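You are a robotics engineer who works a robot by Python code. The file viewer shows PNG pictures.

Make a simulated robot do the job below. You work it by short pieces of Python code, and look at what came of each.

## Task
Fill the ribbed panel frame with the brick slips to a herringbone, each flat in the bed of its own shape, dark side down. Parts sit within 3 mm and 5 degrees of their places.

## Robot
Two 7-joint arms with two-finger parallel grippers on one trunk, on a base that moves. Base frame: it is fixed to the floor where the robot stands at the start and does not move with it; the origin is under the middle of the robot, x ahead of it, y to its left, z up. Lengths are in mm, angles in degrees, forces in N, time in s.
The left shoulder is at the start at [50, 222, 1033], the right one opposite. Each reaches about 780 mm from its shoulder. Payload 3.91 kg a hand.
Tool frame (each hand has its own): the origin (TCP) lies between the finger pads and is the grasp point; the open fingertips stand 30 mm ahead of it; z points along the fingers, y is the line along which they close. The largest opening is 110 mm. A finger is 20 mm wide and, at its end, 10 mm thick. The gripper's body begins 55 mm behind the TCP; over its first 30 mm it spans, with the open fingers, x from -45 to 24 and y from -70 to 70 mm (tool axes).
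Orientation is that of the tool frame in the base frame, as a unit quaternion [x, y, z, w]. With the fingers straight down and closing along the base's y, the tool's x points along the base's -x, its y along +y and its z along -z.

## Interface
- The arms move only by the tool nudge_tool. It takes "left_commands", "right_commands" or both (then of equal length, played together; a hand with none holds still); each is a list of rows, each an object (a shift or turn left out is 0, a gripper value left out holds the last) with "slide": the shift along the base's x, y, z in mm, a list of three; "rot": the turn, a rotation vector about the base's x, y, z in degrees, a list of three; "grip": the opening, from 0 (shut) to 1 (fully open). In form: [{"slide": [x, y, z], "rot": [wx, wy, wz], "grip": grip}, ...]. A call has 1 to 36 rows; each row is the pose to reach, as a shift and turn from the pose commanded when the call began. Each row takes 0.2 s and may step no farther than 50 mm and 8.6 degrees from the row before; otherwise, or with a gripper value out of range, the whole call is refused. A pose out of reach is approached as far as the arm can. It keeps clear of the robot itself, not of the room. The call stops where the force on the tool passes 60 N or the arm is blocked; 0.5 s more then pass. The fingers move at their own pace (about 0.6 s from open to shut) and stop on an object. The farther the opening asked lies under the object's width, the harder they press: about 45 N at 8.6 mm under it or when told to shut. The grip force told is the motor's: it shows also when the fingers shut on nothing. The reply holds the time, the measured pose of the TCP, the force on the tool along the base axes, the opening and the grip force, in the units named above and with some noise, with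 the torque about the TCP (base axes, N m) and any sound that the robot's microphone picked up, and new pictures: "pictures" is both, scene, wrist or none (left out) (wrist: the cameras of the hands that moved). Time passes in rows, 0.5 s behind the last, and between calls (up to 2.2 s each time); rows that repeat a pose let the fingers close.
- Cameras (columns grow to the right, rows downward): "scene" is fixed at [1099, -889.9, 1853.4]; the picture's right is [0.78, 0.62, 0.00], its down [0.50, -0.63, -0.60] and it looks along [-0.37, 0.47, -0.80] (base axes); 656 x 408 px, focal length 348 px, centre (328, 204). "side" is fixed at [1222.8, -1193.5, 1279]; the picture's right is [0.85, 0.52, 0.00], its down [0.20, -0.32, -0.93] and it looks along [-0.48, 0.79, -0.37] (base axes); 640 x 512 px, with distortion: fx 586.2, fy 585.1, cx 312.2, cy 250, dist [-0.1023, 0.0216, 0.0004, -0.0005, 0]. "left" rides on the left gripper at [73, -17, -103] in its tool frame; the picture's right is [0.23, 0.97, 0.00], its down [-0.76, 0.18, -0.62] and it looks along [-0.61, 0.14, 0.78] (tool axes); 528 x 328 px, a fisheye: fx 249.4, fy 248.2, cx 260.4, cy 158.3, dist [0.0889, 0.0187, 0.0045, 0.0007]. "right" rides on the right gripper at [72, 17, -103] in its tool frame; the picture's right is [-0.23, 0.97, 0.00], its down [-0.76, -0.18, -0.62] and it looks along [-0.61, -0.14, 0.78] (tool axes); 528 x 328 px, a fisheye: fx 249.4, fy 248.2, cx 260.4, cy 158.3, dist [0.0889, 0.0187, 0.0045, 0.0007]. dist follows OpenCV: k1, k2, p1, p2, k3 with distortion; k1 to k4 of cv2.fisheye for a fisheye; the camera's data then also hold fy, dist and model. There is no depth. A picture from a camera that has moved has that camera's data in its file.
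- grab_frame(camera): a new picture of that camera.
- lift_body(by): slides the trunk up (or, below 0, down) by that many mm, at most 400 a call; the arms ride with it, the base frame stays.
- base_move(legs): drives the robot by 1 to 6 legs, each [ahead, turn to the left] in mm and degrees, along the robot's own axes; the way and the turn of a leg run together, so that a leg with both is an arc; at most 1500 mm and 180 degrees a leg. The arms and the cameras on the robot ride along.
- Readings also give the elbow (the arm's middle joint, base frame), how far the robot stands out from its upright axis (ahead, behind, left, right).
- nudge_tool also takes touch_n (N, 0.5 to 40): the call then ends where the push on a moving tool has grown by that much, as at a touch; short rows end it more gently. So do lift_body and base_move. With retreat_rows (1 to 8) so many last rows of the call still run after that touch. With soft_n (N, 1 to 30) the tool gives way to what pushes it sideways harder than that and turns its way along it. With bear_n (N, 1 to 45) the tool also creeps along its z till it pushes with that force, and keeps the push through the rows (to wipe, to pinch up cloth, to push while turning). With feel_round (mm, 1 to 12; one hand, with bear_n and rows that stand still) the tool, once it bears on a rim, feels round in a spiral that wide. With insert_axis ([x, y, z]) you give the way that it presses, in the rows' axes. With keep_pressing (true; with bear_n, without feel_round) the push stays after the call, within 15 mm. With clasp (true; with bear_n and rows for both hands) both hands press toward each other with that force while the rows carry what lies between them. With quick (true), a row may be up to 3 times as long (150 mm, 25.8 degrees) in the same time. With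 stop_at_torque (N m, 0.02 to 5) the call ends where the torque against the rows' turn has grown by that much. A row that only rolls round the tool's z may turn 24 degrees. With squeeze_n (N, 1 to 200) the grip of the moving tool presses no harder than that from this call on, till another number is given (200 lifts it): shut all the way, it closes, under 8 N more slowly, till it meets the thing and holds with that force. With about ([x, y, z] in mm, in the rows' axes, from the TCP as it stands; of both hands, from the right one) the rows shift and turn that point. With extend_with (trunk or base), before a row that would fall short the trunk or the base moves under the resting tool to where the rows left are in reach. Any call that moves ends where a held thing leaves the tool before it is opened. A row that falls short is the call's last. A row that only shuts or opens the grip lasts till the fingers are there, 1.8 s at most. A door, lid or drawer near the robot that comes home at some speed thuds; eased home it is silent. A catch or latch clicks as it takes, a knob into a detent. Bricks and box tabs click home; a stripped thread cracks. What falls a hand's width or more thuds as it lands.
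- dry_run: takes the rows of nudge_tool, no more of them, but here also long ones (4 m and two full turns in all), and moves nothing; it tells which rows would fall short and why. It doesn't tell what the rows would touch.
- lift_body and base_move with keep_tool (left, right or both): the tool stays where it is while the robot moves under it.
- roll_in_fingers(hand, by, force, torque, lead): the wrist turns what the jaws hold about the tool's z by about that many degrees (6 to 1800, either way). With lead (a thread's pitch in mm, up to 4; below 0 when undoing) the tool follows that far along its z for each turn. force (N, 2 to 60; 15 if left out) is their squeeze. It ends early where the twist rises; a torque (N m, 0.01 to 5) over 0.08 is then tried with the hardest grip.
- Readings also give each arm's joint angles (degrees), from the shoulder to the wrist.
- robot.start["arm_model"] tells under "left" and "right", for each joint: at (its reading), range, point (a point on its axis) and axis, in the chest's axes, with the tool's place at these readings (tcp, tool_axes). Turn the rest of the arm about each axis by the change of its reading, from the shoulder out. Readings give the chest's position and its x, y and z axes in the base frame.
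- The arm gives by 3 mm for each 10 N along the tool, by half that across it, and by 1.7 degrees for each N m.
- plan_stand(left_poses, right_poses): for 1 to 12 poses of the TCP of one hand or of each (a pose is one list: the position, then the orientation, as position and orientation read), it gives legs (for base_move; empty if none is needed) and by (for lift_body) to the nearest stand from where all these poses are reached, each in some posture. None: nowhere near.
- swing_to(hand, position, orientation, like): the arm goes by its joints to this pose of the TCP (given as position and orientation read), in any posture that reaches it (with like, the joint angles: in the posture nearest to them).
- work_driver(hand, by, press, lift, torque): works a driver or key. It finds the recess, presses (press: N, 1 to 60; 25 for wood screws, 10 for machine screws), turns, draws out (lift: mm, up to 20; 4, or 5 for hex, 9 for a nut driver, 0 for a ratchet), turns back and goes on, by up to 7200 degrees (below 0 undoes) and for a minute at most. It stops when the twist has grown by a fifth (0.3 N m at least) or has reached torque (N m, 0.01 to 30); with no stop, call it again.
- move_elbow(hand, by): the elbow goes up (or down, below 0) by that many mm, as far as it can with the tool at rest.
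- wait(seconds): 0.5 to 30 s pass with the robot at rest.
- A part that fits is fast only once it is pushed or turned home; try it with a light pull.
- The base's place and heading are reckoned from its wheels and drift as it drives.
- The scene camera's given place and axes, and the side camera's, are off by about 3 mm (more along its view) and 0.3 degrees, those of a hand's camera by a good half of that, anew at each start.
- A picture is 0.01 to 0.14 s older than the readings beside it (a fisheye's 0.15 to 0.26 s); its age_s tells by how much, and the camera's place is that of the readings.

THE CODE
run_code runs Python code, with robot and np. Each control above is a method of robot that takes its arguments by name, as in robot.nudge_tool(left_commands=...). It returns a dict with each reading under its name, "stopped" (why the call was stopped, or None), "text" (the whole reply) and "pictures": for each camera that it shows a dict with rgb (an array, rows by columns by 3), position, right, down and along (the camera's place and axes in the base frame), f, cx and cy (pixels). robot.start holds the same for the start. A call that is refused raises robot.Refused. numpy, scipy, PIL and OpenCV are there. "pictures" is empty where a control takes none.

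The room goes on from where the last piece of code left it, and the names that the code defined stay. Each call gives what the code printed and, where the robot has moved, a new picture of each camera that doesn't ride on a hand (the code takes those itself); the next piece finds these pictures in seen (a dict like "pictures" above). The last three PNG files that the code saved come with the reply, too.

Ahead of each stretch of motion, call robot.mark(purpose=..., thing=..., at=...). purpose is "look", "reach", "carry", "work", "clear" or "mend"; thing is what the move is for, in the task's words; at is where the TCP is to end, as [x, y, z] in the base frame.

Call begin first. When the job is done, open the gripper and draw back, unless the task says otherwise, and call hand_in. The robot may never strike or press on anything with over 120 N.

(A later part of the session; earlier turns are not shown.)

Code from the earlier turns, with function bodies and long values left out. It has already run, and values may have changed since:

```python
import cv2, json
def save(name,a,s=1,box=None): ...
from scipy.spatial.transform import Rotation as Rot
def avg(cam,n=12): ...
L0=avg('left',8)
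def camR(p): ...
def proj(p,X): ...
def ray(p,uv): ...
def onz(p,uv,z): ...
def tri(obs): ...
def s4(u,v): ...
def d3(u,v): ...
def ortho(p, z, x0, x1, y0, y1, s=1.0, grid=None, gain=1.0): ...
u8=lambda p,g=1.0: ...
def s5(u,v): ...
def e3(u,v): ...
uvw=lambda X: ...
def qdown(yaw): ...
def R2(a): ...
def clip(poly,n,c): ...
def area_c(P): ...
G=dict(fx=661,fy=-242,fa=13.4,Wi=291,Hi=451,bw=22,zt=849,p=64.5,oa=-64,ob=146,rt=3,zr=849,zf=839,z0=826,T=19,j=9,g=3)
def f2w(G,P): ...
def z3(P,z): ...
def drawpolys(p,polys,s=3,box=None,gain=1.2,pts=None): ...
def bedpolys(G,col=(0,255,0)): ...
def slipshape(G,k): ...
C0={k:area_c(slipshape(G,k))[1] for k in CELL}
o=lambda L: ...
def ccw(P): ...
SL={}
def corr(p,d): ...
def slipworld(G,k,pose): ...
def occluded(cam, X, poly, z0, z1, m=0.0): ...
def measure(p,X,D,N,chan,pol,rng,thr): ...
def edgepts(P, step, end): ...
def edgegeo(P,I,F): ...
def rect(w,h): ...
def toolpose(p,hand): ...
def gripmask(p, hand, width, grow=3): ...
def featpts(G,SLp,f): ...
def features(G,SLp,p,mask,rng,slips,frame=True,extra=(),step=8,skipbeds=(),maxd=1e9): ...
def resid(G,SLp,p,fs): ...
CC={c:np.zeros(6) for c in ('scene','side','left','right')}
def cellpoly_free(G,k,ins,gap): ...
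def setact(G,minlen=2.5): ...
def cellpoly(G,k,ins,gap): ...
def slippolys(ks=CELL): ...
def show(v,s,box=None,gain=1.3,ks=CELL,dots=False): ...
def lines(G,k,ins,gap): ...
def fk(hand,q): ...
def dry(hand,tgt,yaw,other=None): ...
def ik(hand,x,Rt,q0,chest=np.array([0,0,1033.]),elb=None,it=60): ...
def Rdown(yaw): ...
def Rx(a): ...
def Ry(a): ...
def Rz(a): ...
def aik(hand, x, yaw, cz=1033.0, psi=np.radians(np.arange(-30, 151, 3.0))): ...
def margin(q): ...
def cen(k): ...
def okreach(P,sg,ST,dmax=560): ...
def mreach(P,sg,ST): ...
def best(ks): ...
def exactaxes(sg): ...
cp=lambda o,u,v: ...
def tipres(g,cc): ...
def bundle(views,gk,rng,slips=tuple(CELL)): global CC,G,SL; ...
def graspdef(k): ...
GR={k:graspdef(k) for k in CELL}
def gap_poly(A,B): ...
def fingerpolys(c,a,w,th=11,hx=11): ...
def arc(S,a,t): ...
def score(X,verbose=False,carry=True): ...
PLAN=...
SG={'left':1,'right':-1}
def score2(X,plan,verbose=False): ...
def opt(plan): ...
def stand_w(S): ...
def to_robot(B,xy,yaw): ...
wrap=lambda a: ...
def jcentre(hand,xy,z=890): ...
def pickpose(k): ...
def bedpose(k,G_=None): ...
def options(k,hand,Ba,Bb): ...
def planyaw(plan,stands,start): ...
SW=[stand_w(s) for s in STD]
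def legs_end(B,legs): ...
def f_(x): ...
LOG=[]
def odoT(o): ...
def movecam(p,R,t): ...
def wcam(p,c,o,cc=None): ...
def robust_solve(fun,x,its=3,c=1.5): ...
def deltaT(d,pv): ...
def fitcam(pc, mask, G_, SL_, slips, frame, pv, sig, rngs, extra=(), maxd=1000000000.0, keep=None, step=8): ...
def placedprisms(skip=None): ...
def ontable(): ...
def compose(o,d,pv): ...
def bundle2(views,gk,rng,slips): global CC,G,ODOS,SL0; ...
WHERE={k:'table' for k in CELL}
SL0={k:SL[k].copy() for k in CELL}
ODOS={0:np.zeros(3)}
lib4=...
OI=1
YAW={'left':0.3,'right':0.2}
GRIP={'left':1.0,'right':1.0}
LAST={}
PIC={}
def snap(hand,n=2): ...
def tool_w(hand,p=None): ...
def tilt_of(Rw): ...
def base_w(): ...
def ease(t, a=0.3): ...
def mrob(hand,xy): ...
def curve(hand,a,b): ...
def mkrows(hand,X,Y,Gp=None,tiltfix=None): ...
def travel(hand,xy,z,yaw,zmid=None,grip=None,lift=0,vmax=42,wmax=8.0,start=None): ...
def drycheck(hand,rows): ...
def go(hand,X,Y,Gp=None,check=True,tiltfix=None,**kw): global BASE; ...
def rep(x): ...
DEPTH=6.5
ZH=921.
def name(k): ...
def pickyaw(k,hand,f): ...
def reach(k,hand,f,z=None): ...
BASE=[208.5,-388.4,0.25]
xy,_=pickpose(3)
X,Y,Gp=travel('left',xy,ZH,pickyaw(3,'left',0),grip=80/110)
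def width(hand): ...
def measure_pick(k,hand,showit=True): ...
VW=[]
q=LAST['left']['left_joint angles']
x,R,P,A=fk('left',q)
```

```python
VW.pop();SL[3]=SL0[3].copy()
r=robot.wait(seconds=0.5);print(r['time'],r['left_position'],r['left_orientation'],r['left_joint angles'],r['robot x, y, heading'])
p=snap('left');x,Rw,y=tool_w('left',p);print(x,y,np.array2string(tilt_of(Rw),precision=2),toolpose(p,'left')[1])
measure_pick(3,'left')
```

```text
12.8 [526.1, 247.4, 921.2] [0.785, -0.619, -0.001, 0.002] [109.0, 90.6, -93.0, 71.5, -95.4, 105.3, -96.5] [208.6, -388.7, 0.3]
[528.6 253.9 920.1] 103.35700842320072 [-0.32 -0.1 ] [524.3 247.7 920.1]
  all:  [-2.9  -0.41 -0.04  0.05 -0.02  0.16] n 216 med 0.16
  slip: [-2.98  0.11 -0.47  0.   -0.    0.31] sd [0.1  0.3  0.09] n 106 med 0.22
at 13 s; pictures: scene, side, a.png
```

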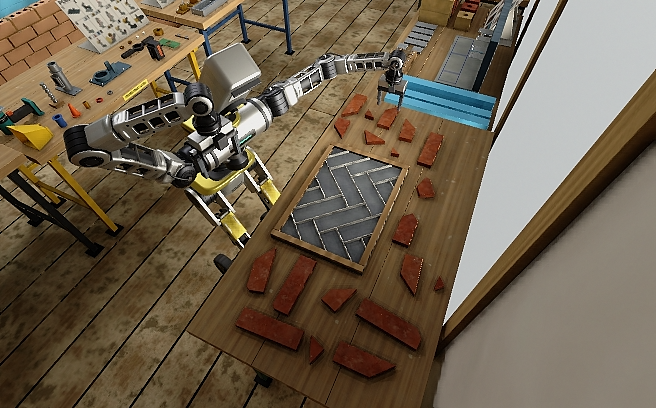

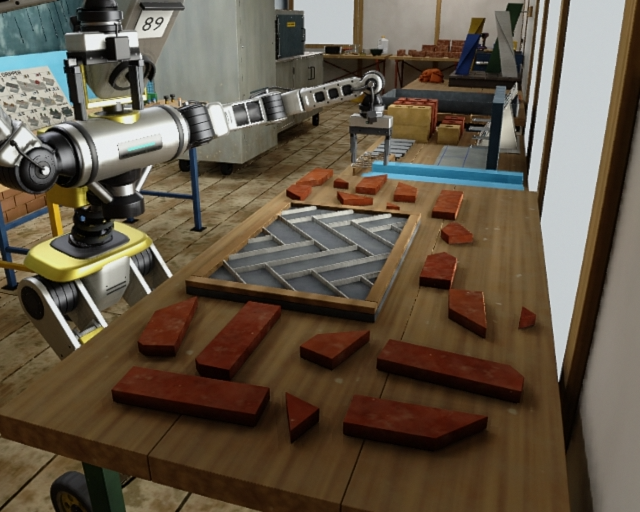

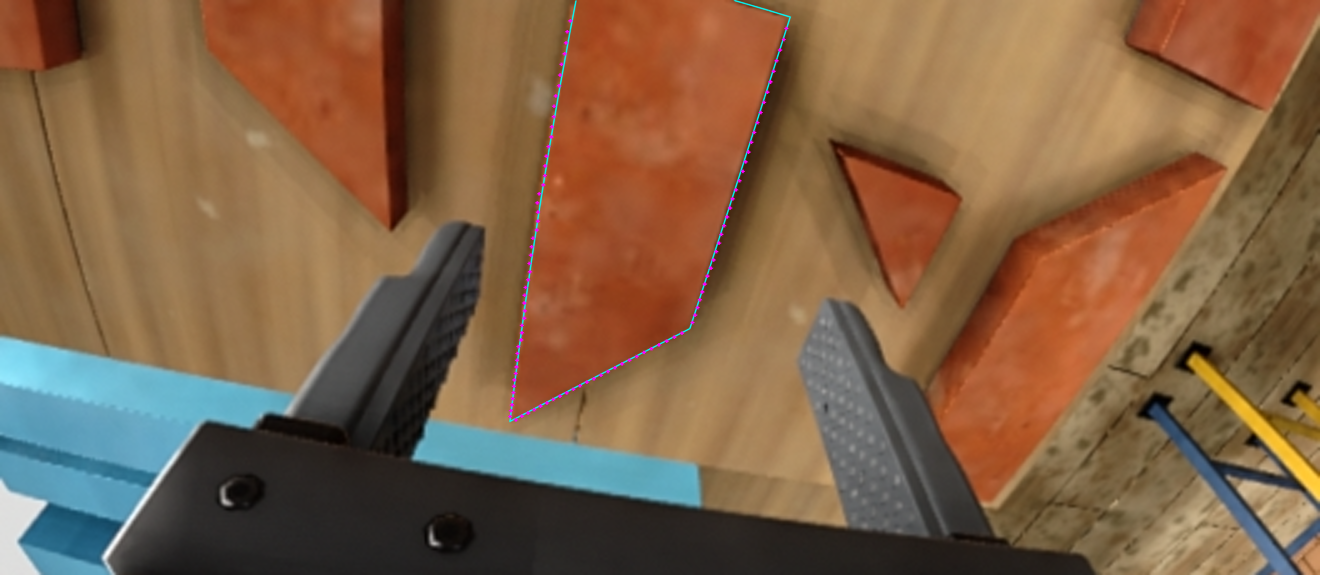

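```python
lib5=r'''
def tail(X,Y,Gp,x0,y0):
    A=np.c_[X,Y];A=np.vstack([np.r_[x0,y0],np.r_[x0,y0],A,A[-1],A[-1]]);A=.62*A[2:]+.30*A[1:-1]+.08*A[:-2]
    return A[:,:3],A[:,3],(None if Gp is None else np.r_[Gp,Gp[-1],Gp[-1]])
def travel2(hand,*a,**k):
    x0,_,y0=tool_w(hand);X,Y,Gp=travel(hand,*a,**k)
    return tail(X,Y,Gp,x0,y0) if len(X)<=34 else (X,Y,Gp)
def reach(k,hand,f,z=None):
    xy,_=pickpose(k);z=z or ZH;y=pickyaw(k,hand,f)
    robot.mark(purpose='reach',thing=name(k),at=rep(np.r_[xy,G['z0']+G['T']+30-DEPTH]))
    return go(hand,*travel2(hand,xy,z,y,grip=(GR[k][2]+24)/110))
HELD={}
def grasp(k,hand,squeeze=45,dz=0):
    x0,_,y0=tool_w(hand);xy,a=pickpose(k);y=y0+(a-y0+90)%180-90;z=G['z0']+G['T']+30-DEPTH+dz
    u=np.array([.1,.36,.68,.9,.98,1,1]);h=np.array([.25,.65,.92,1,1,1,1])
    X=np.c_[x0[:2]+h[:,None]*(xy-x0[:2]),x0[2]+u*(z-x0[2])];Y=y0+h*(y-y0);Gp=np.r_[[GRIP[hand]]*6,0]
    r=go(hand,X,Y,Gp,tiltfix=h,squeeze_n=squeeze)
    x,Rw,yy=tool_w(hand);fl=round(((yy-a)%360)/180)%2
    # grip point of the slip in the hand's level frame: x along the look, z of its top from the TCP
    rel=(xy-x[:2])@R2(yy);HELD[hand]=dict(k=k,flip=180*fl,d=np.array([rel[0],0,G['z0']+G['T']-x[2],0,0,0]));WHERE[k]='held'
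    print('  predicted in hand',np.array2string(np.r_[rel,G['z0']+G['T']-x[2],wrap(a+180*fl-yy)],precision=2))
    return r
def heldpose(hand):
    # planar pose of the held slip in the hand's level frame (x look, y left, z up, origin TCP)
    H=HELD[hand];k=H['k'];c,a,w=GR[k];d=H['d'];ang=d[5]-a-H['flip'];return np.r_[d[:2]-(c-C0[k])@R2(ang).T,ang]
def handcam(hand,p):
    Rt,t=toolpose(p,hand);R=Rdown(0)@Rt.T;return movecam(corr(p,CC[hand]),R,-R@t)
def measure_held(hand,sig=(3,1.5,1.5,.5,1,1),png='a.png',update=True,rngs=(5,3,1.5)):
    H=HELD[hand];k=H['k'];p=PIC[hand];pc=handcam(hand,p);m=gripmask(p,hand,width(hand)+3,3)
    g=dict(G);g['z0']=H['d'][2]-G['T'];g['fx']=1e5;S={k:heldpose(hand)};pv=np.r_[H['d'][:2],H['d'][2]]
    d,sd,fs,med=fitcam(pc,m,g,S,[k],False,pv,sig,rngs,step=4,keep=lambda f:f['top'][0]>0)
    new=np.r_[H['d'][:3]-d[:3],-d[3:5],H['d'][5]-d[5]]
    print('  in hand',np.array2string(new,precision=2),'sd',np.array2string(sd,precision=2),'edges',np.bincount(np.concatenate([f['I'] for f in fs])) if fs else None,'med',round(med,2))
    if png: save(png,drawpolys(movecam(pc,*deltaT(d,pv)),[(z3(slipworld(g,k,S[k]),H['d'][2]),(0,255,255))],2.5,(0,0,528,230),1.1,np.vstack([f['q'] for f in fs]) if fs else None))
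    if update: H['d']=new
    return new,sd,med
'''
exec(lib5)
grasp(3,'left');measure_held('left',update=False);measure_held('left',sig=(3,1.5,1.5,.01,.01,1),update=False)
save('b.png',u8(PIC['left'],1.2),6,(150,40,400,200))
```

```text
left 7 rows t=14.9 err [ 2.18 -0.69  6.83 -0.07] tilt [0.22 0.13] F [-3.0, -1.9, 7.2] w 0.2 31.4 q [102  91 -97  72 -92  95 -96] elb z 1033.1 chest z 1033.3  left joints allow a turn about the tool's z of: [70.0, -260.0]
  predicted in hand [  1.17   1.96 -30.33   0.07]
  in hand [  1.18   0.45 -29.66   0.03   0.1   -0.34] sd [3.   0.39 0.85 0.5  0.98 0.88] edges [0 6 0 3] med 0.27
  in hand [  1.18   0.41 -29.58   0.     0.    -0.4 ] sd [3.   0.39 0.81 0.01 0.01 0.88] edges [0 7 0 3] med 0.29
at 15 s; pictures: scene, side, a.png, b.png
```

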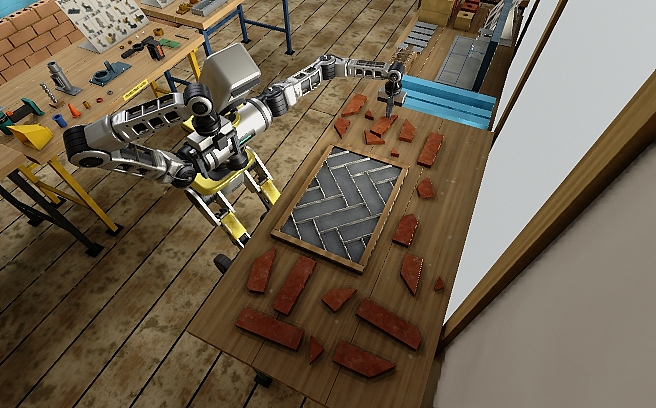

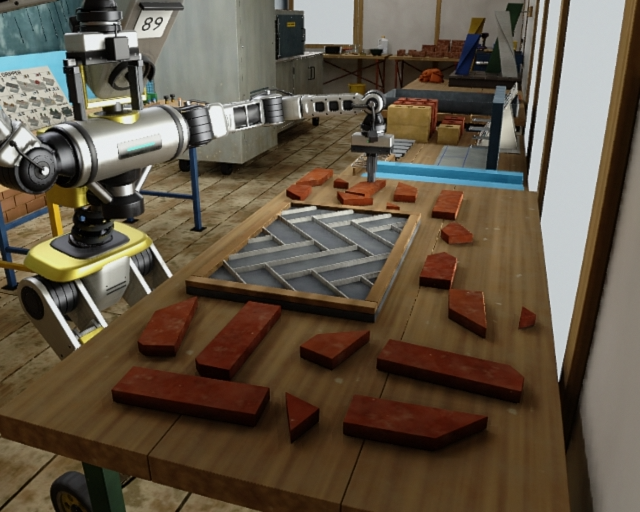

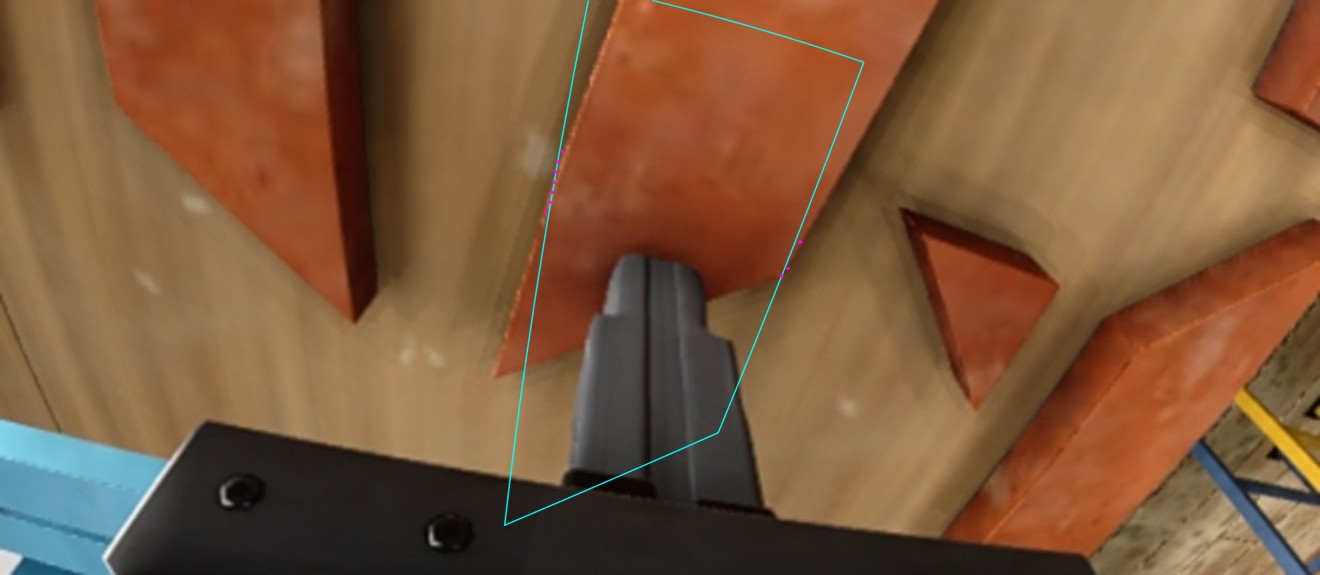

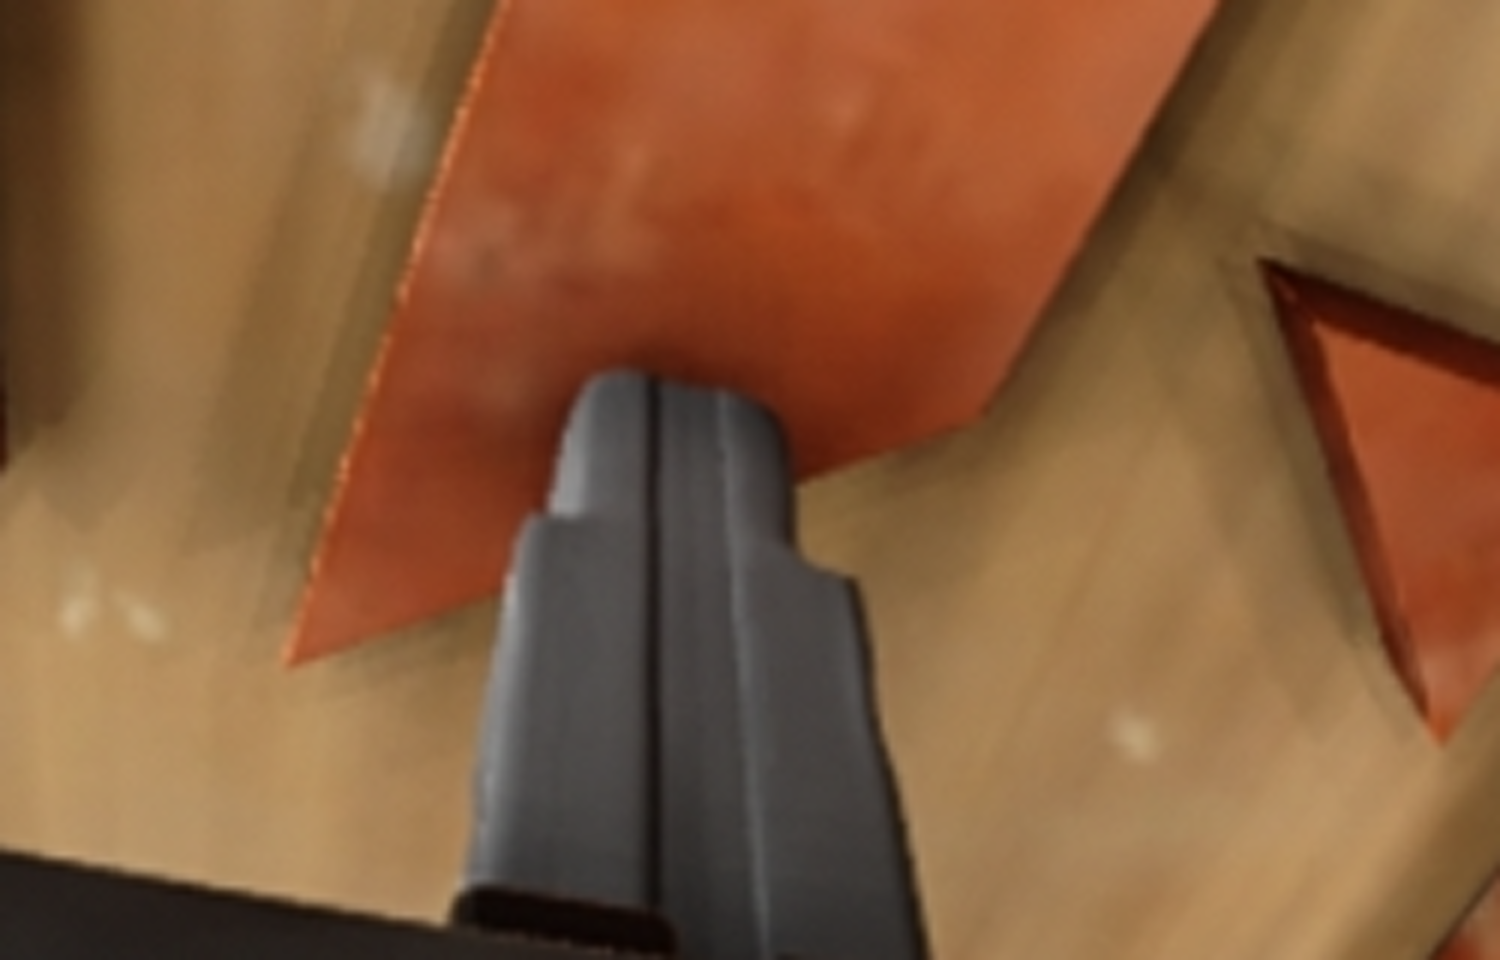

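```python
print(LAST['left']['text'])
WHERE[3]='table';HELD.pop('left')
Sx=avg('scene',4);Dx=avg('side',4)
a=drawpolys(corr(Dx,CC['side']),slippolys([3,19,18,10,5]),8,(300,140,430,215),1.3);b=drawpolys(corr(Sx,CC['scene']),slippolys([3,19,18,10,5]),10,(330,85,434,160),1.3)
save('a.png',np.vstack([a,b]))
pc=wcam(PIC['left'],'left',ODOS[OI]);im=ortho(pc,G['z0']+G['T'],430,680,150,380,4,25,1.1)
for k in (3,10,18): cv2.polylines(im,[np.round((slipworld(G,k,SL[k])-[430,380])*[4,-4]).astype(np.int32)],True,(0,255,255),1)
save('b.png',im)
```

```text
time: 14.9
left_position: [532.4, 246.6, 870.1]
left_orientation: [0.783, -0.622, 0.001, -0.001]
left_contact_force: [-3.0, -1.9, 7.2]
left_moment: [-0.11, 0.13, 0.02]
left_gripper_width: 0.2
left_finger_force: 31.4
left_joint angles: [102.5, 91.4, -97.0, 72.4, -91.9, 95.1, -96.2]
left_elbow: [268.0, 133.1, 1033.1]
right_position: [435.2, -548.7, 1157.8]
right_orientation: [-0.002, 1.0, 0.002, 0.001]
right_contact_force: [0.0, 1.3, 1.1]
right_moment: [-0.01, -0.01, -0.03]
right_gripper_width: 110.1
right_finger_force: 0.0
right_joint angles: [-1.3, 141.9, 55.2, 110.7, -22.1, 100.5, -123.2]
right_elbow: [274.6, -780.1, 1276.3]
left joints allow a turn about the tool's z of: [70.0, -260.0]
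trunk travel left (down, up): [-275.0, 207.0]
robot x, y, heading: [208.6, -388.7, 0.3]
stands out: [387.0, 293.0, 680.0, 465.0]
chest position: [207.1, -387.9, 1033.3]
chest axes: [[1.0, 0.0042, 0.0005], [-0.0042, 1.0, 0.001], [-0.0005, -0.001, 1.0]]
at 15 s; pictures: a.png, b.png
```

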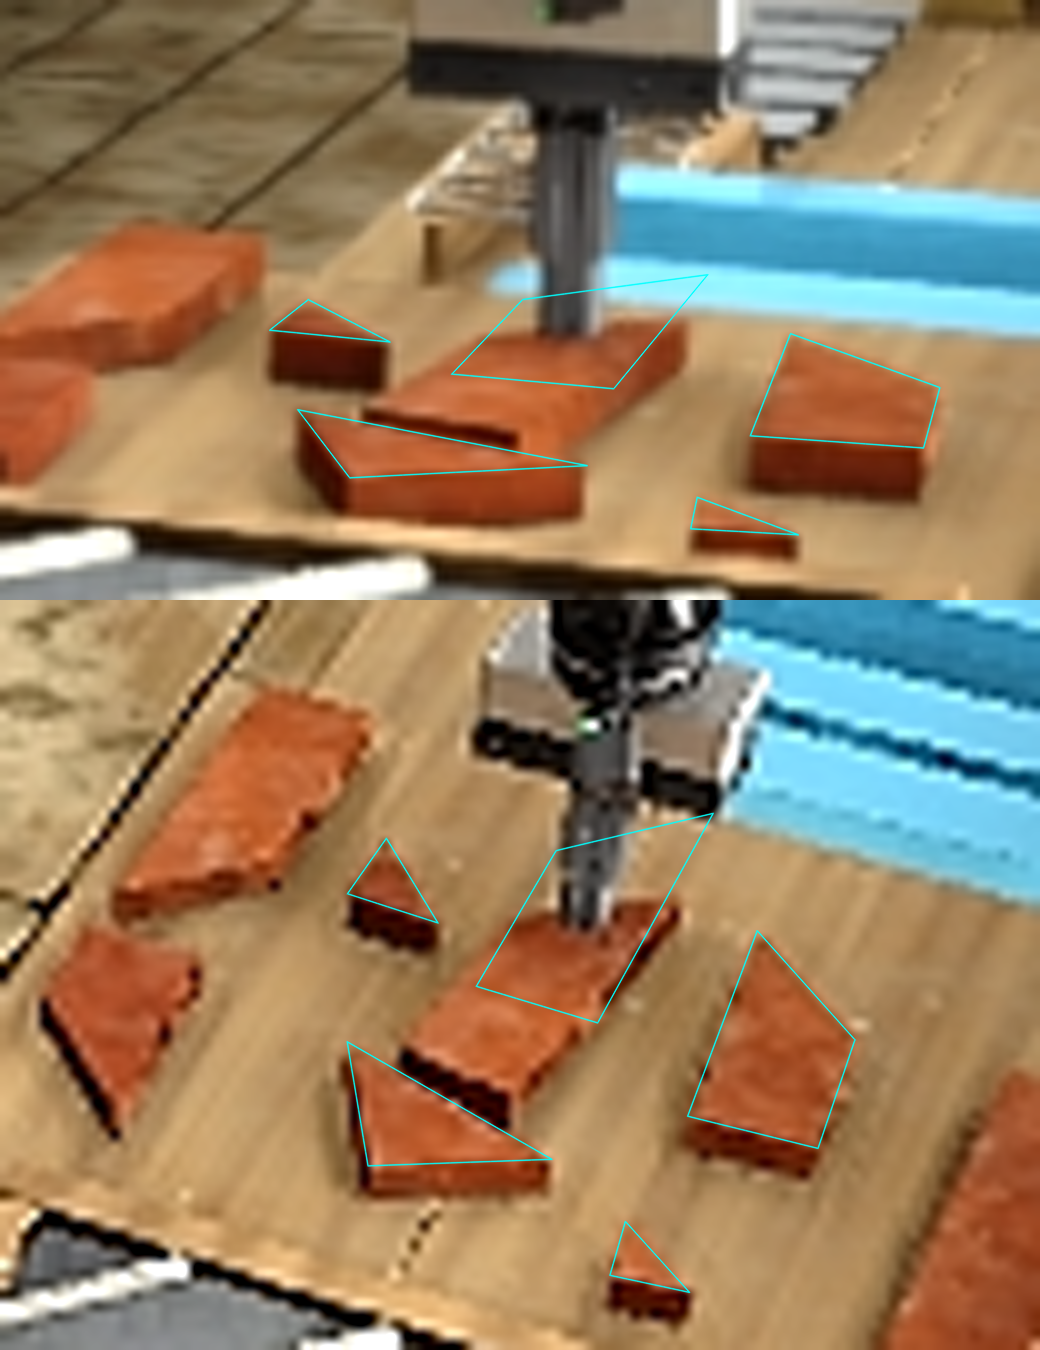

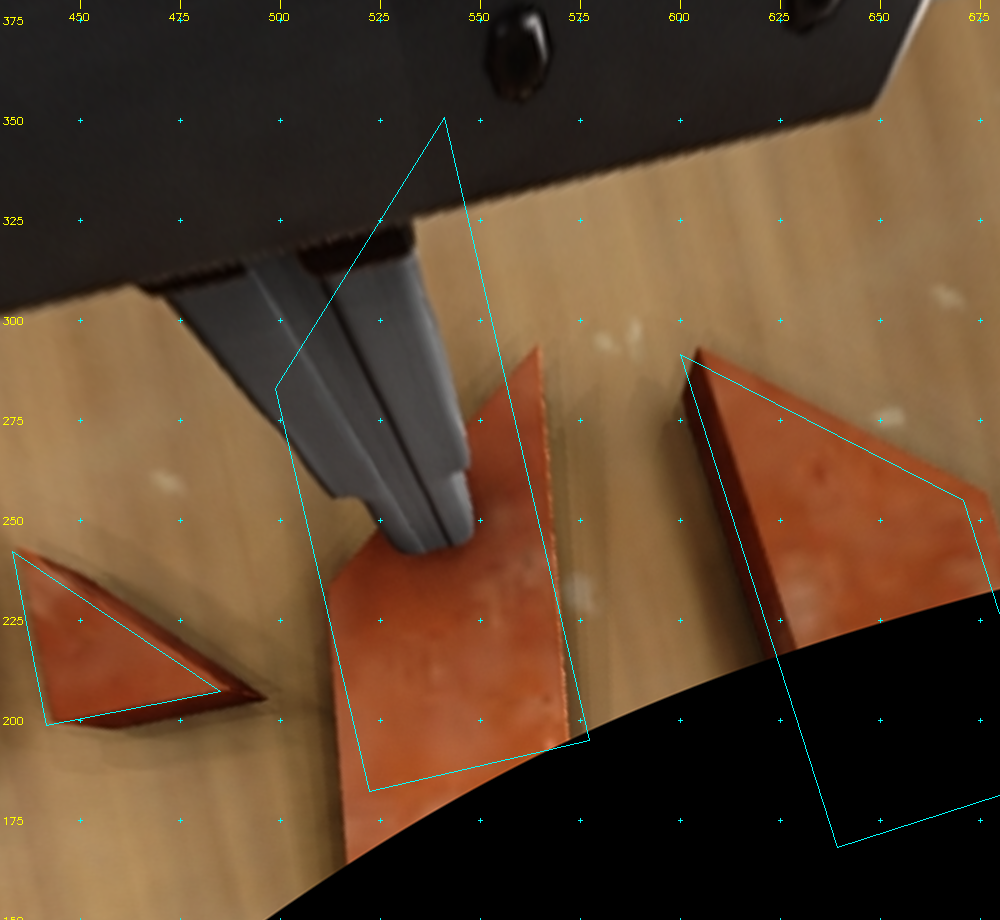

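```python
ph=VW[-1]['p'];pg=PIC['left']
print('derived',toolpose(pg,'left')[1],'reading',LAST['left']['left_position'])
row=[]
for p,w in ((ph,79.7),(pg,0.2)):
    Rt,t=toolpose(p,'left');pc=corr(p,CC['left'])
    for sg in ((-1,1) if w>1 else (1,)):
        Bs=[(np.array([[10,s*w/2,30],[-10,s*w/2,30],[-10,s*w/2,0],[10,s*w/2,0]])@Rt.T+t,(0,255,0)) for s in (-1,1)]
        c=proj(pc,np.array([0,sg*w/2,30])@Rt.T+t).astype(int)
        row.append(np.vstack([drawpolys(pc,B,8,(c[0]-32,c[1]-25,c[0]+32,c[1]+55),1.7) for B in (Bs,[])]))
save('a.png',np.hstack(row))
# the fingers' flank, rectified onto the plane tool x=+10 (columns: tool y, rows: tool z)
def flank(p,hand,ya,yb,s=12):
    Rt,t=toolpose(p,hand);pc=corr(p,CC[hand]);Y,Z=np.meshgrid(np.arange(ya,yb,1/s),np.arange(-20,36,1/s))
    uv=proj(pc,np.stack([np.full_like(Y,10),Y,Z],-1)@Rt.T+t).astype(np.float32);im=np.clip(cv2.remap(np.float32(p['rgb']),uv[...,0],uv[...,1],cv2.INTER_CUBIC)*1.8,0,255).astype(np.uint8)
    for y in range(int(np.ceil(ya/5)*5),int(yb),5):
        for z in range(-20,36,5): cv2.drawMarker(im,(int((y-ya)*s),int((z+20)*s)),(0,255,255),0,5)
        cv2.putText(im,str(y),(int((y-ya)*s)-10,12),0,.4,(255,255,0))
    return im
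save('b.png',np.hstack([flank(ph,'left',-62,-32),flank(ph,'left',32,62),flank(pg,'left',-20,20),flank(L0,'left',50,80)]))
```

```text
derived [532.5 246.6 872.1] reading [532.4, 246.6, 870.1]
at 15 s; pictures: a.png, b.png
```

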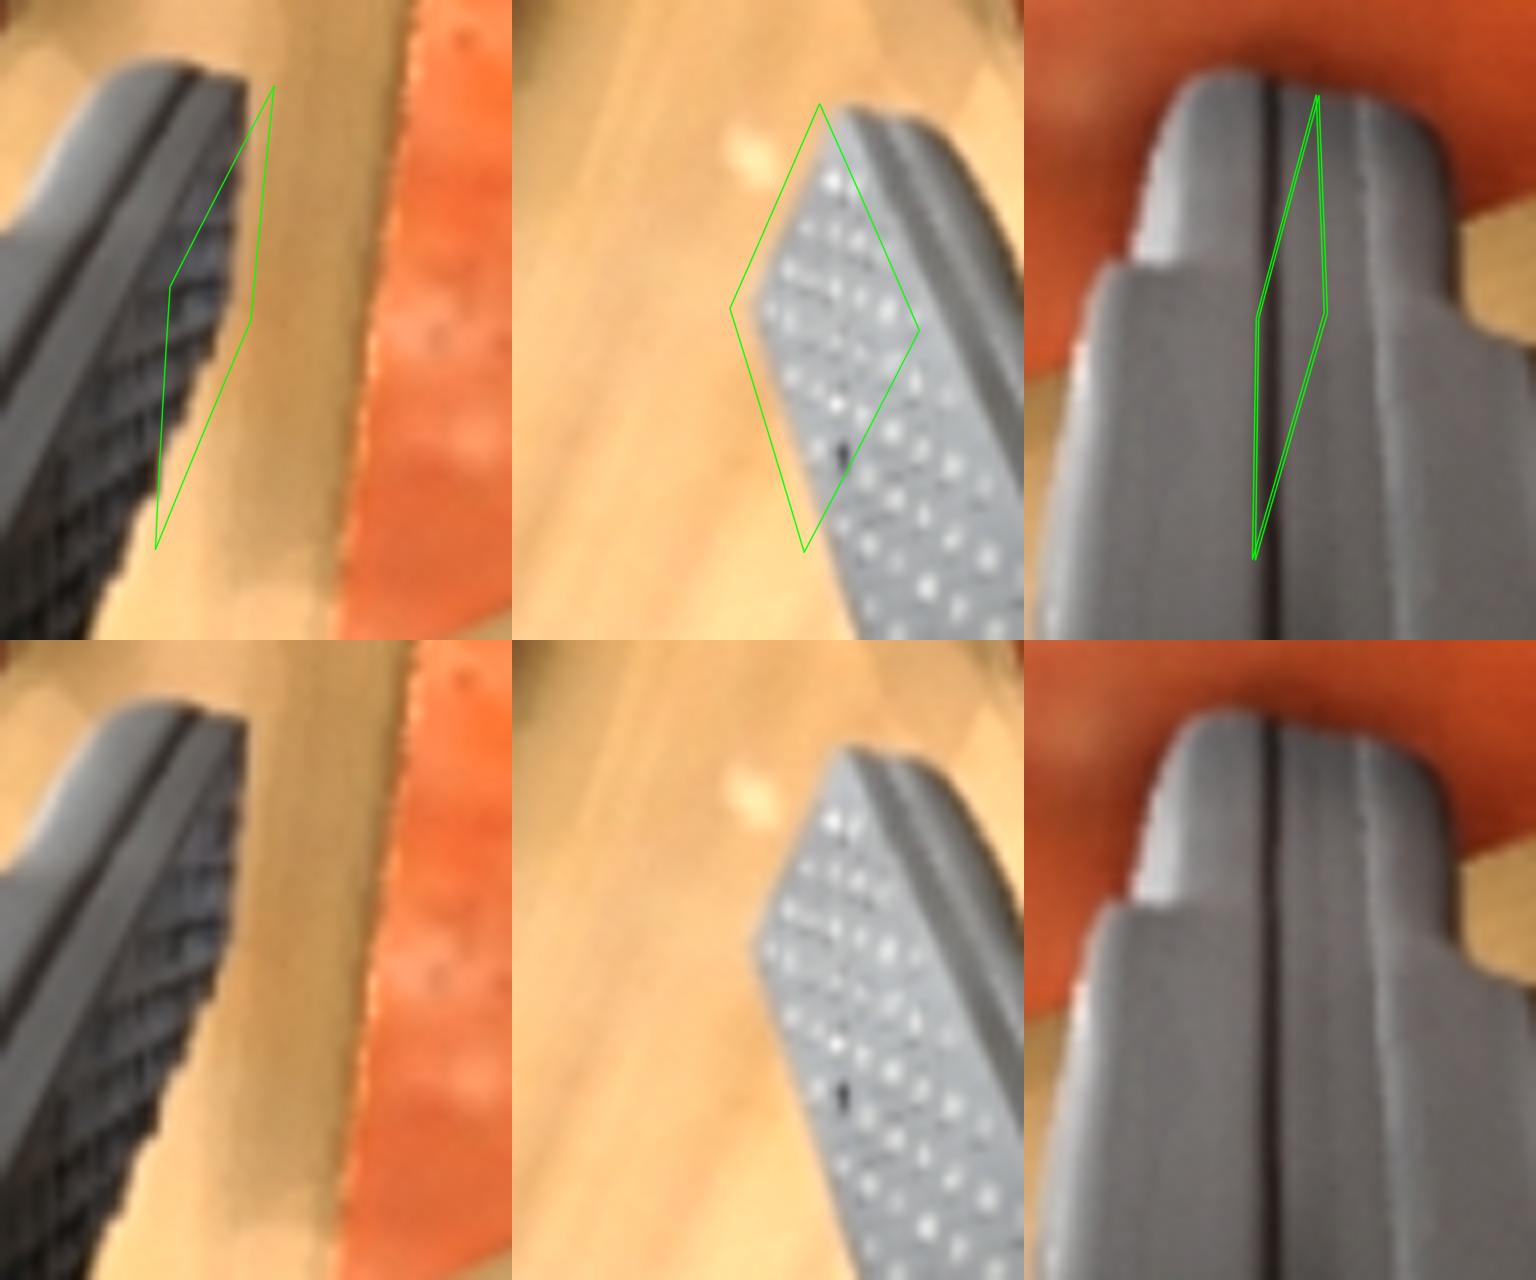

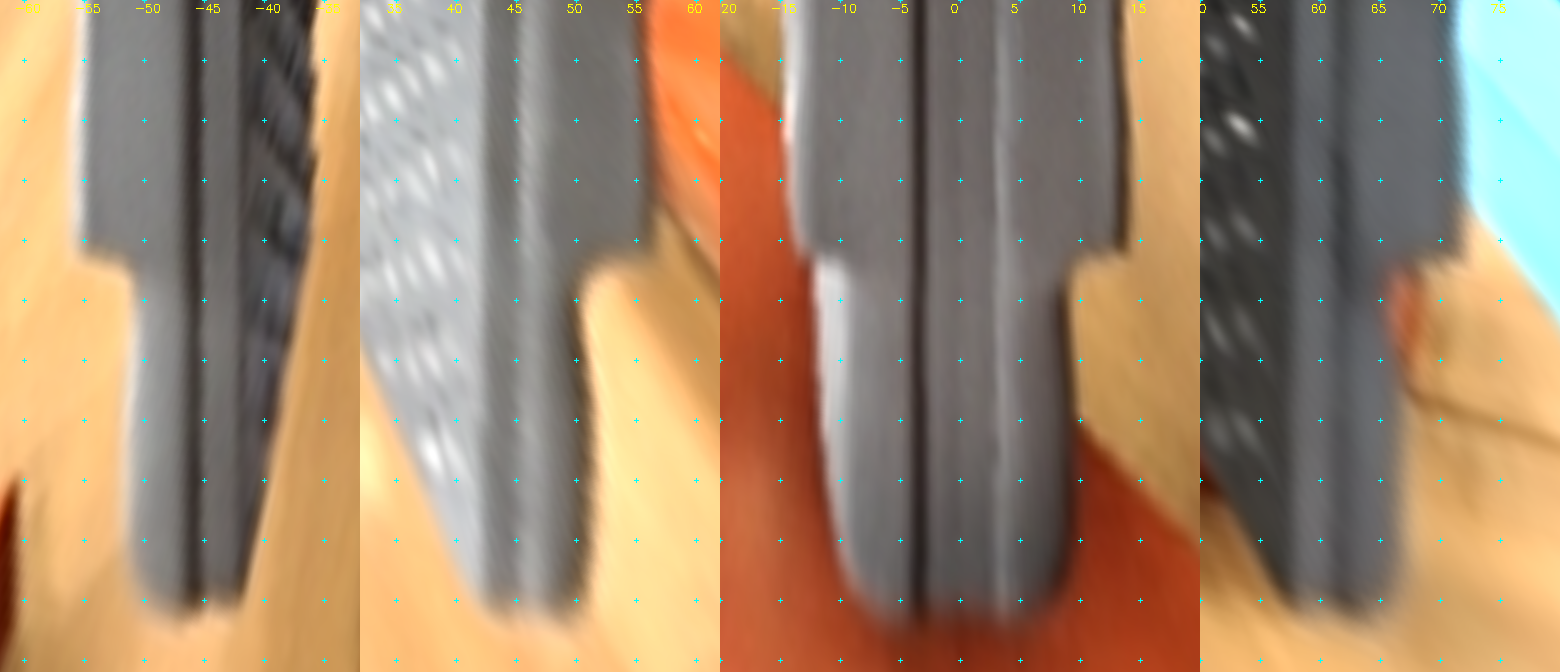

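```python
def fit_fixed(k,pose,pics,rngs=(4,2,1.5)):
    S=dict(SL);S[k]=np.array(pose,float);ex=[(slipworld(G,j,SL[j]),G['z0'],G['z0']+G['T']) for j in ontable() if j!=k]
    for rng in rngs:
        F=[(pc,features(G,S,pc,None,rng,[k],False,ex,step=4)) for pc in pics]
        x,sd=robust_solve(lambda x:(np.concatenate([resid(G,{k:x},pc,fs) for pc,fs in F])/.3,np.zeros(0)),S[k]);S[k]=x
    return x,sd
ps=[corr(Sx,CC['scene']),corr(Dx,CC['side'])]
x,sd=fit_fixed(3,[542,195,49],ps);print(x,sd);SL[3]=x
print('19 moved by',fit_fixed(19,SL[19],ps)[0]-SL[19])
DEPTH=8.5
x0,_,y0=tool_w('left');xy,_=pickpose(3);y=pickyaw(3,'left',0);print(xy,y)
X,Y,Gp=travel2('left',xy,ZH+5,y,zmid=ZH+5,lift=4,grip=80/110);Gp=np.r_[0,0,np.linspace(.25,80/110,3),[80/110]*(len(X)-5)];print(np.c_[X,Y,Gp])
robot.mark(purpose='mend',thing=name(3),at=rep(np.r_[xy,G['z0']+G['T']+30-DEPTH]))
go('left',X,Y,Gp)
SL0_3=SL[3].copy();measure_pick(3,'left');VW.pop();print(LAST['left']['left_position'],toolpose(PIC['left'],'left')[1])
```

```text
[549.1 194.3  49.6] [0.3 1.2 0.6]
19 moved by [-5.3 -3.6 -4.8]
[539.7 196.1] 94.62857061507023
[[536.8 252.9 876.2 103.    0. ]
 [536.8 252.9 890.8 103.    0. ]
 [536.9 251.  910.1 102.7   0.2]
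 [537.4 241.2 921.9 101.3   0.5]
 [538.2 225.3 925.5  98.9   0.7]
 [539.1 208.6 926.   96.5   0.7]
 [539.6 199.3 926.   95.1   0.7]
 [539.7 196.5 926.   94.7   0.7]
 [539.7 196.1 926.   94.6   0.7]]
  left 9 rows t=16.8 err [ 0.31  0.88 -6.74  0.23] tilt [0.02 0.29] F [-1.1, -0.9, -0.5] w 79.2 0.0 q [105  92 -90  85 -92 105 -93] elb z 1037.2 chest z 1034.1  left joints allow a turn about the tool's z of: [80.0, -260.0]
  all:  [-2.87  2.08  0.39  0.05 -0.01  0.19] n 264 med 0.17
  slip: [-2.71  1.77 -0.42  0.   -0.    0.79] sd [0.07 0.3  0.09] n 106 med 0.18
[536.8, 191.0, 920.2] [535.9 190.7 919.3]
at 17 s; pictures: scene, side, a.png
```

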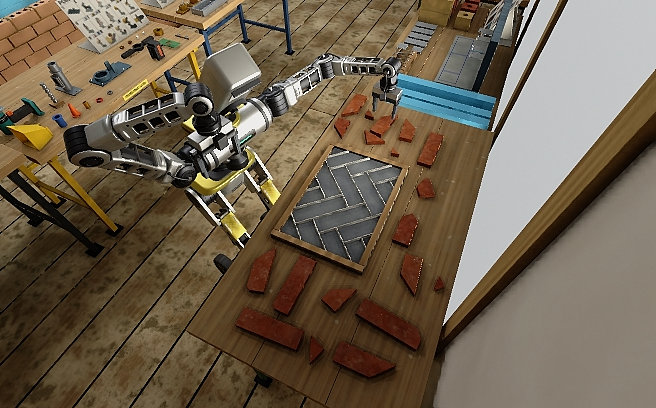

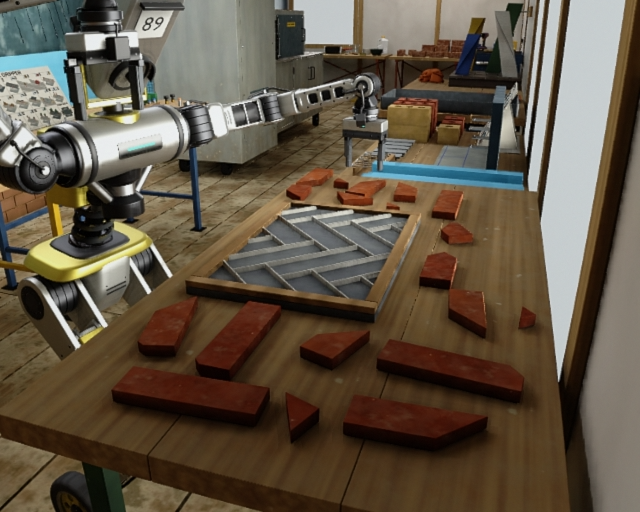

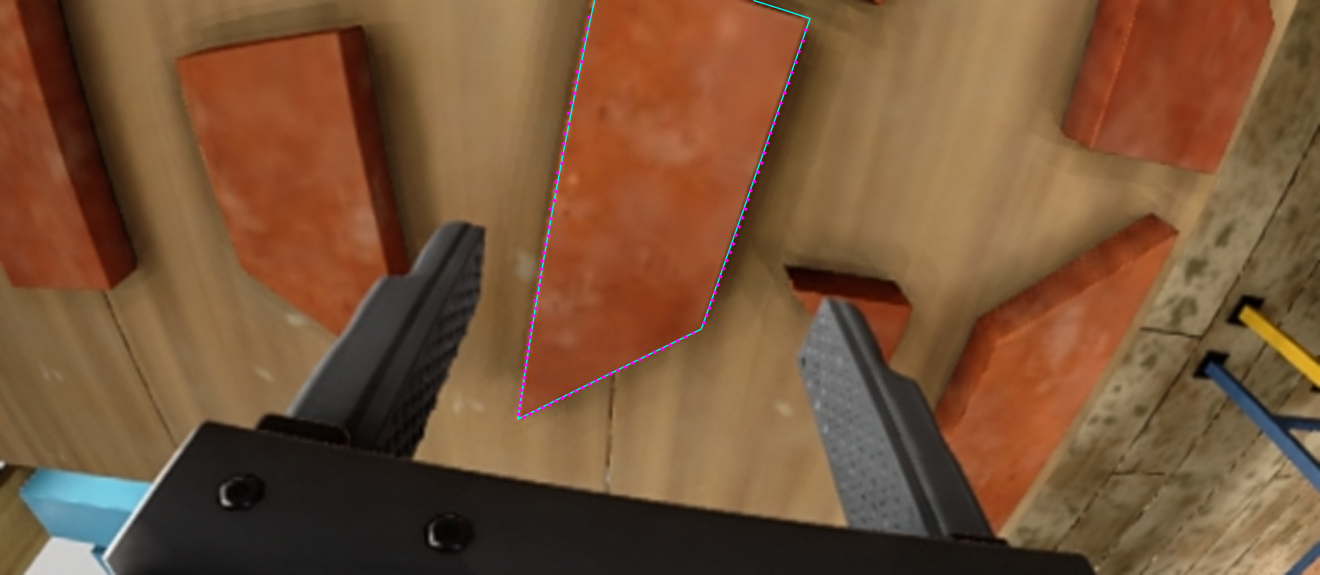

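```python
def descend(k,hand,dz=0):
    x0,_,y0=tool_w(hand);xy,a=pickpose(k);y=y0+(a-y0+90)%180-90;z=G['z0']+G['T']+30-DEPTH+dz
    u=np.array([.1,.36,.68,.9,.98,1]);h=np.array([.25,.65,.92,1,1,1])
    X=np.c_[x0[:2]+h[:,None]*(xy-x0[:2]),x0[2]+u*(z-x0[2])];Y=y0+h*(y-y0)
    return go(hand,X,Y,None,tiltfix=h)
robot.mark(purpose='reach',thing=name(3),at=rep(np.r_[pickpose(3)[0],G['z0']+G['T']+30-DEPTH]))
descend(3,'left');keep=SL[3].copy();measure_pick(3,'left');VW.pop();print(SL[3]-keep,tool_w('left')[::2],pickpose(3))
```

```text
left 6 rows t=18.3 err [1.57 0.09 0.52 0.16] tilt [-0.   -0.62] F [-1.3, -0.4, -0.5] w 79.2 0.0 q [ 99  94 -94  86 -90  94 -93] elb z 1030.9 chest z 1034.1  left joints allow a turn about the tool's z of: [70.0, -260.0]
  all:  [-1.57 -0.65  0.21  0.06  0.66 -0.73] n 140 med 0.28
  slip: [-1.62 -0.99 -0.31  0.   -0.   -0.31] sd [0.06 0.39 0.09] n 77 med 0.15
[1.6 1.1 0.3] (array([544. , 194.4, 863.8]), np.float64(93.99086962245346)) (array([544. , 195.3]), np.float64(94.14875712615813))
at 18 s; pictures: scene, side, a.png
```

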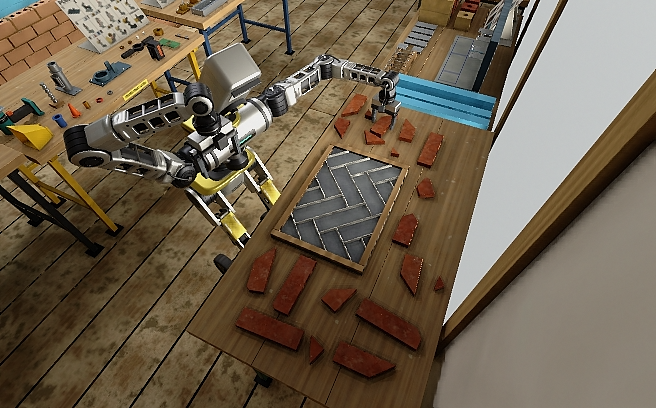

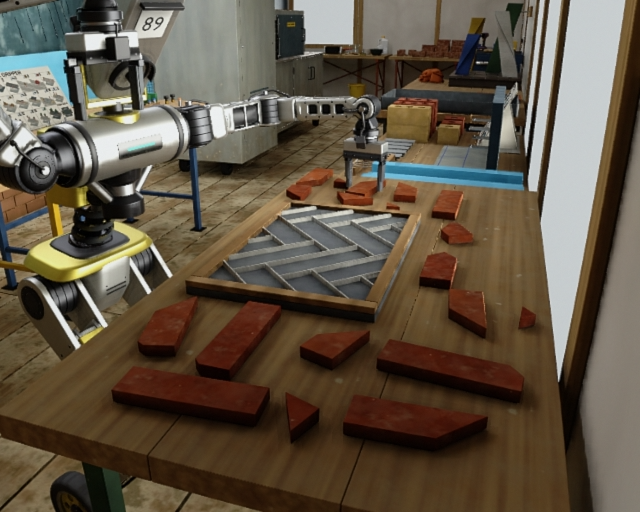

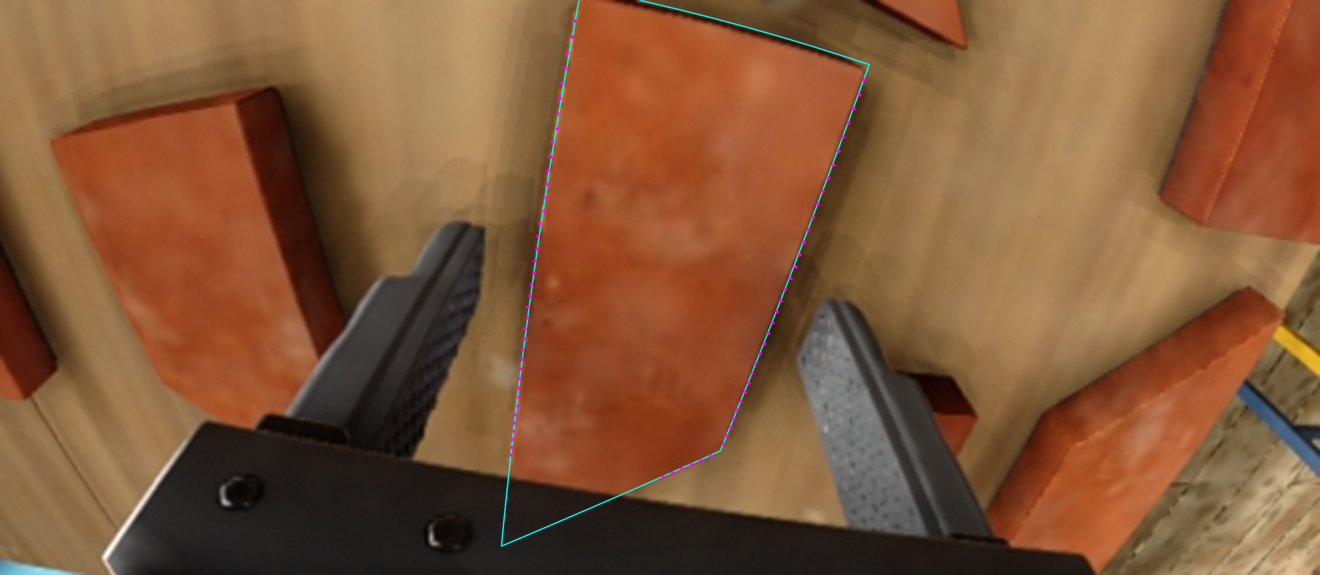

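```python
SL[3]=keep.copy()
r=robot.wait(seconds=0.5);print(r['time'],r['left_position'],r['left_orientation'],r['left_joint angles'],r['left_contact_force'])
p=snap('left');x,Rw,y=tool_w('left',p);print(x,y,np.array2string(tilt_of(Rw),precision=2),toolpose(p,'left')[1])
measure_pick(3,'left');VW.pop();print(SL[3]-keep,pickpose(3))
m=gripmask(p,'left',83,2);pc=wcam(p,'left',ODOS[OI]);pv=np.r_[pickpose(3)[0],842]
d,sd,fs,med=fitcam(pc,m,G,SL,[3],False,pv,[5,5,5,2,2,3],(6,3,1.5),step=4);print(np.array2string(d,precision=2),np.array2string(sd,precision=2),med,[(f['top'][0],np.bincount(f['I'])) for f in fs])
```

```text
18.8 [540.2, 189.2, 863.4] [0.732, -0.681, 0.003, 0.003] [98.8, 93.5, -94.3, 86.2, -90.3, 94.5, -93.3] [-0.2, -0.6, -0.5]
[544.1 194.4 864. ] 93.97975868252556 [ 0.03 -0.61] [539.9 188.2 864. ]
  all:  [-1.33 -0.05 -0.9  -0.04  0.7  -0.57] n 138 med 0.29
  slip: [-1.27 -1.47 -0.77  0.   -0.   -0.29] sd [0.06 0.42 0.09] n 75 med 0.21
[1.3 1.5 0.3] (array([543.7, 195.8]), np.float64(94.12438071781054))
[-0.09  0.49 -1.23  0.09 -0.08 -0.04] [0.12 0.56 0.57 0.36 1.77 0.08] 0.1415286173082143 [(np.float64(1.0), array([ 0, 47,  7, 41]))]
at 19 s; pictures: scene, side, a.png
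```

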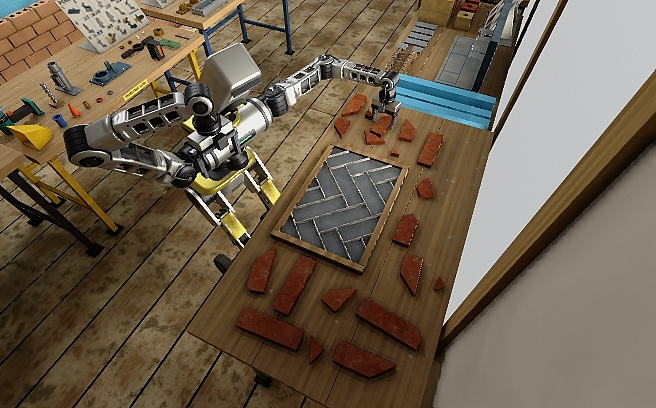

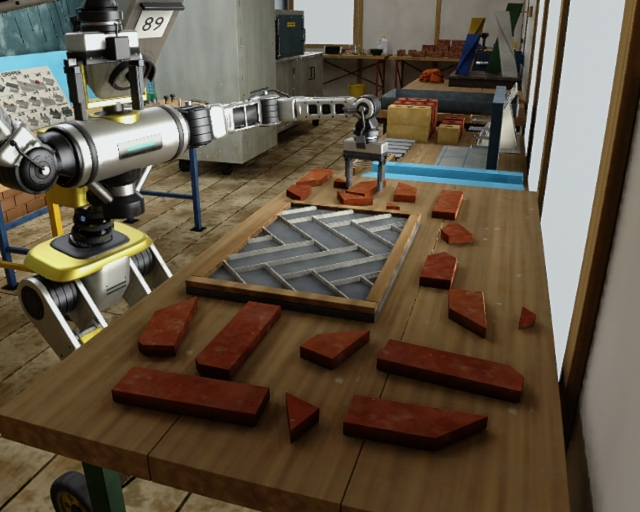

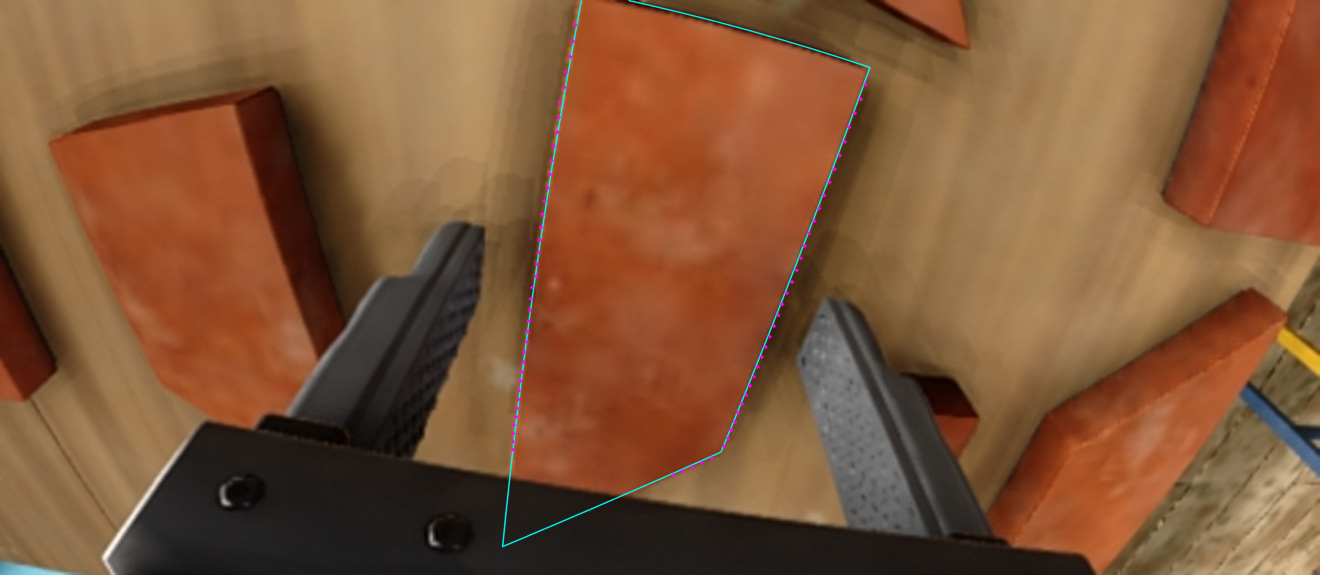

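```python
def shut(k,hand,squeeze):
    r=robot.nudge_tool(**{hand+'_commands':[dict(grip=0.0)]},squeeze_n=squeeze);LAST[hand]=r;GRIP[hand]=0.;snap(hand)
    x,Rw,yy=tool_w(hand);xy,a=pickpose(k);fl=round(((yy-a)%360)/180)%2
    print('  shut t=%.1f'%r['time'],'w',r[hand+'_gripper_width'],r[hand+'_finger_force'],'F',r[hand+'_contact_force'],r[hand+'_moment'],'tool',x,round(yy,2),np.array2string(tilt_of(Rw),precision=2),r['stopped'] or '')
    rel=(xy-x[:2])@R2(yy);HELD[hand]=dict(k=k,flip=180*fl,d=np.array([rel[0],0,G['z0']+G['T']-x[2],0,0,0]));WHERE[k]='held'
    print('  predicted in hand',np.array2string(np.r_[rel,G['z0']+G['T']-x[2],wrap(a+180*fl-yy)],precision=2))
    return r
r=shut(3,'left',15);measure_held('left',update=False)
save('b.png',u8(PIC['left'],1.2),6,(150,40,400,200))
```

```text
shut t=20.8 w 56.8 12.8 F [-0.2, -0.7, 0.2] [0.01, 0.04, 0.01] tool [544.  194.7 865.3] 93.67 [-0.03 -0.45] 
  predicted in hand [  1.07   0.2  -23.54   0.46]
  in hand [  1.54  -0.64 -21.14   0.07  -0.35   0.4 ] sd [0.64 0.08 0.3  0.5  0.36 0.1 ] edges [ 0 24  6 29] med 0.13
at 21 s; pictures: scene, side, a.png, b.png
```

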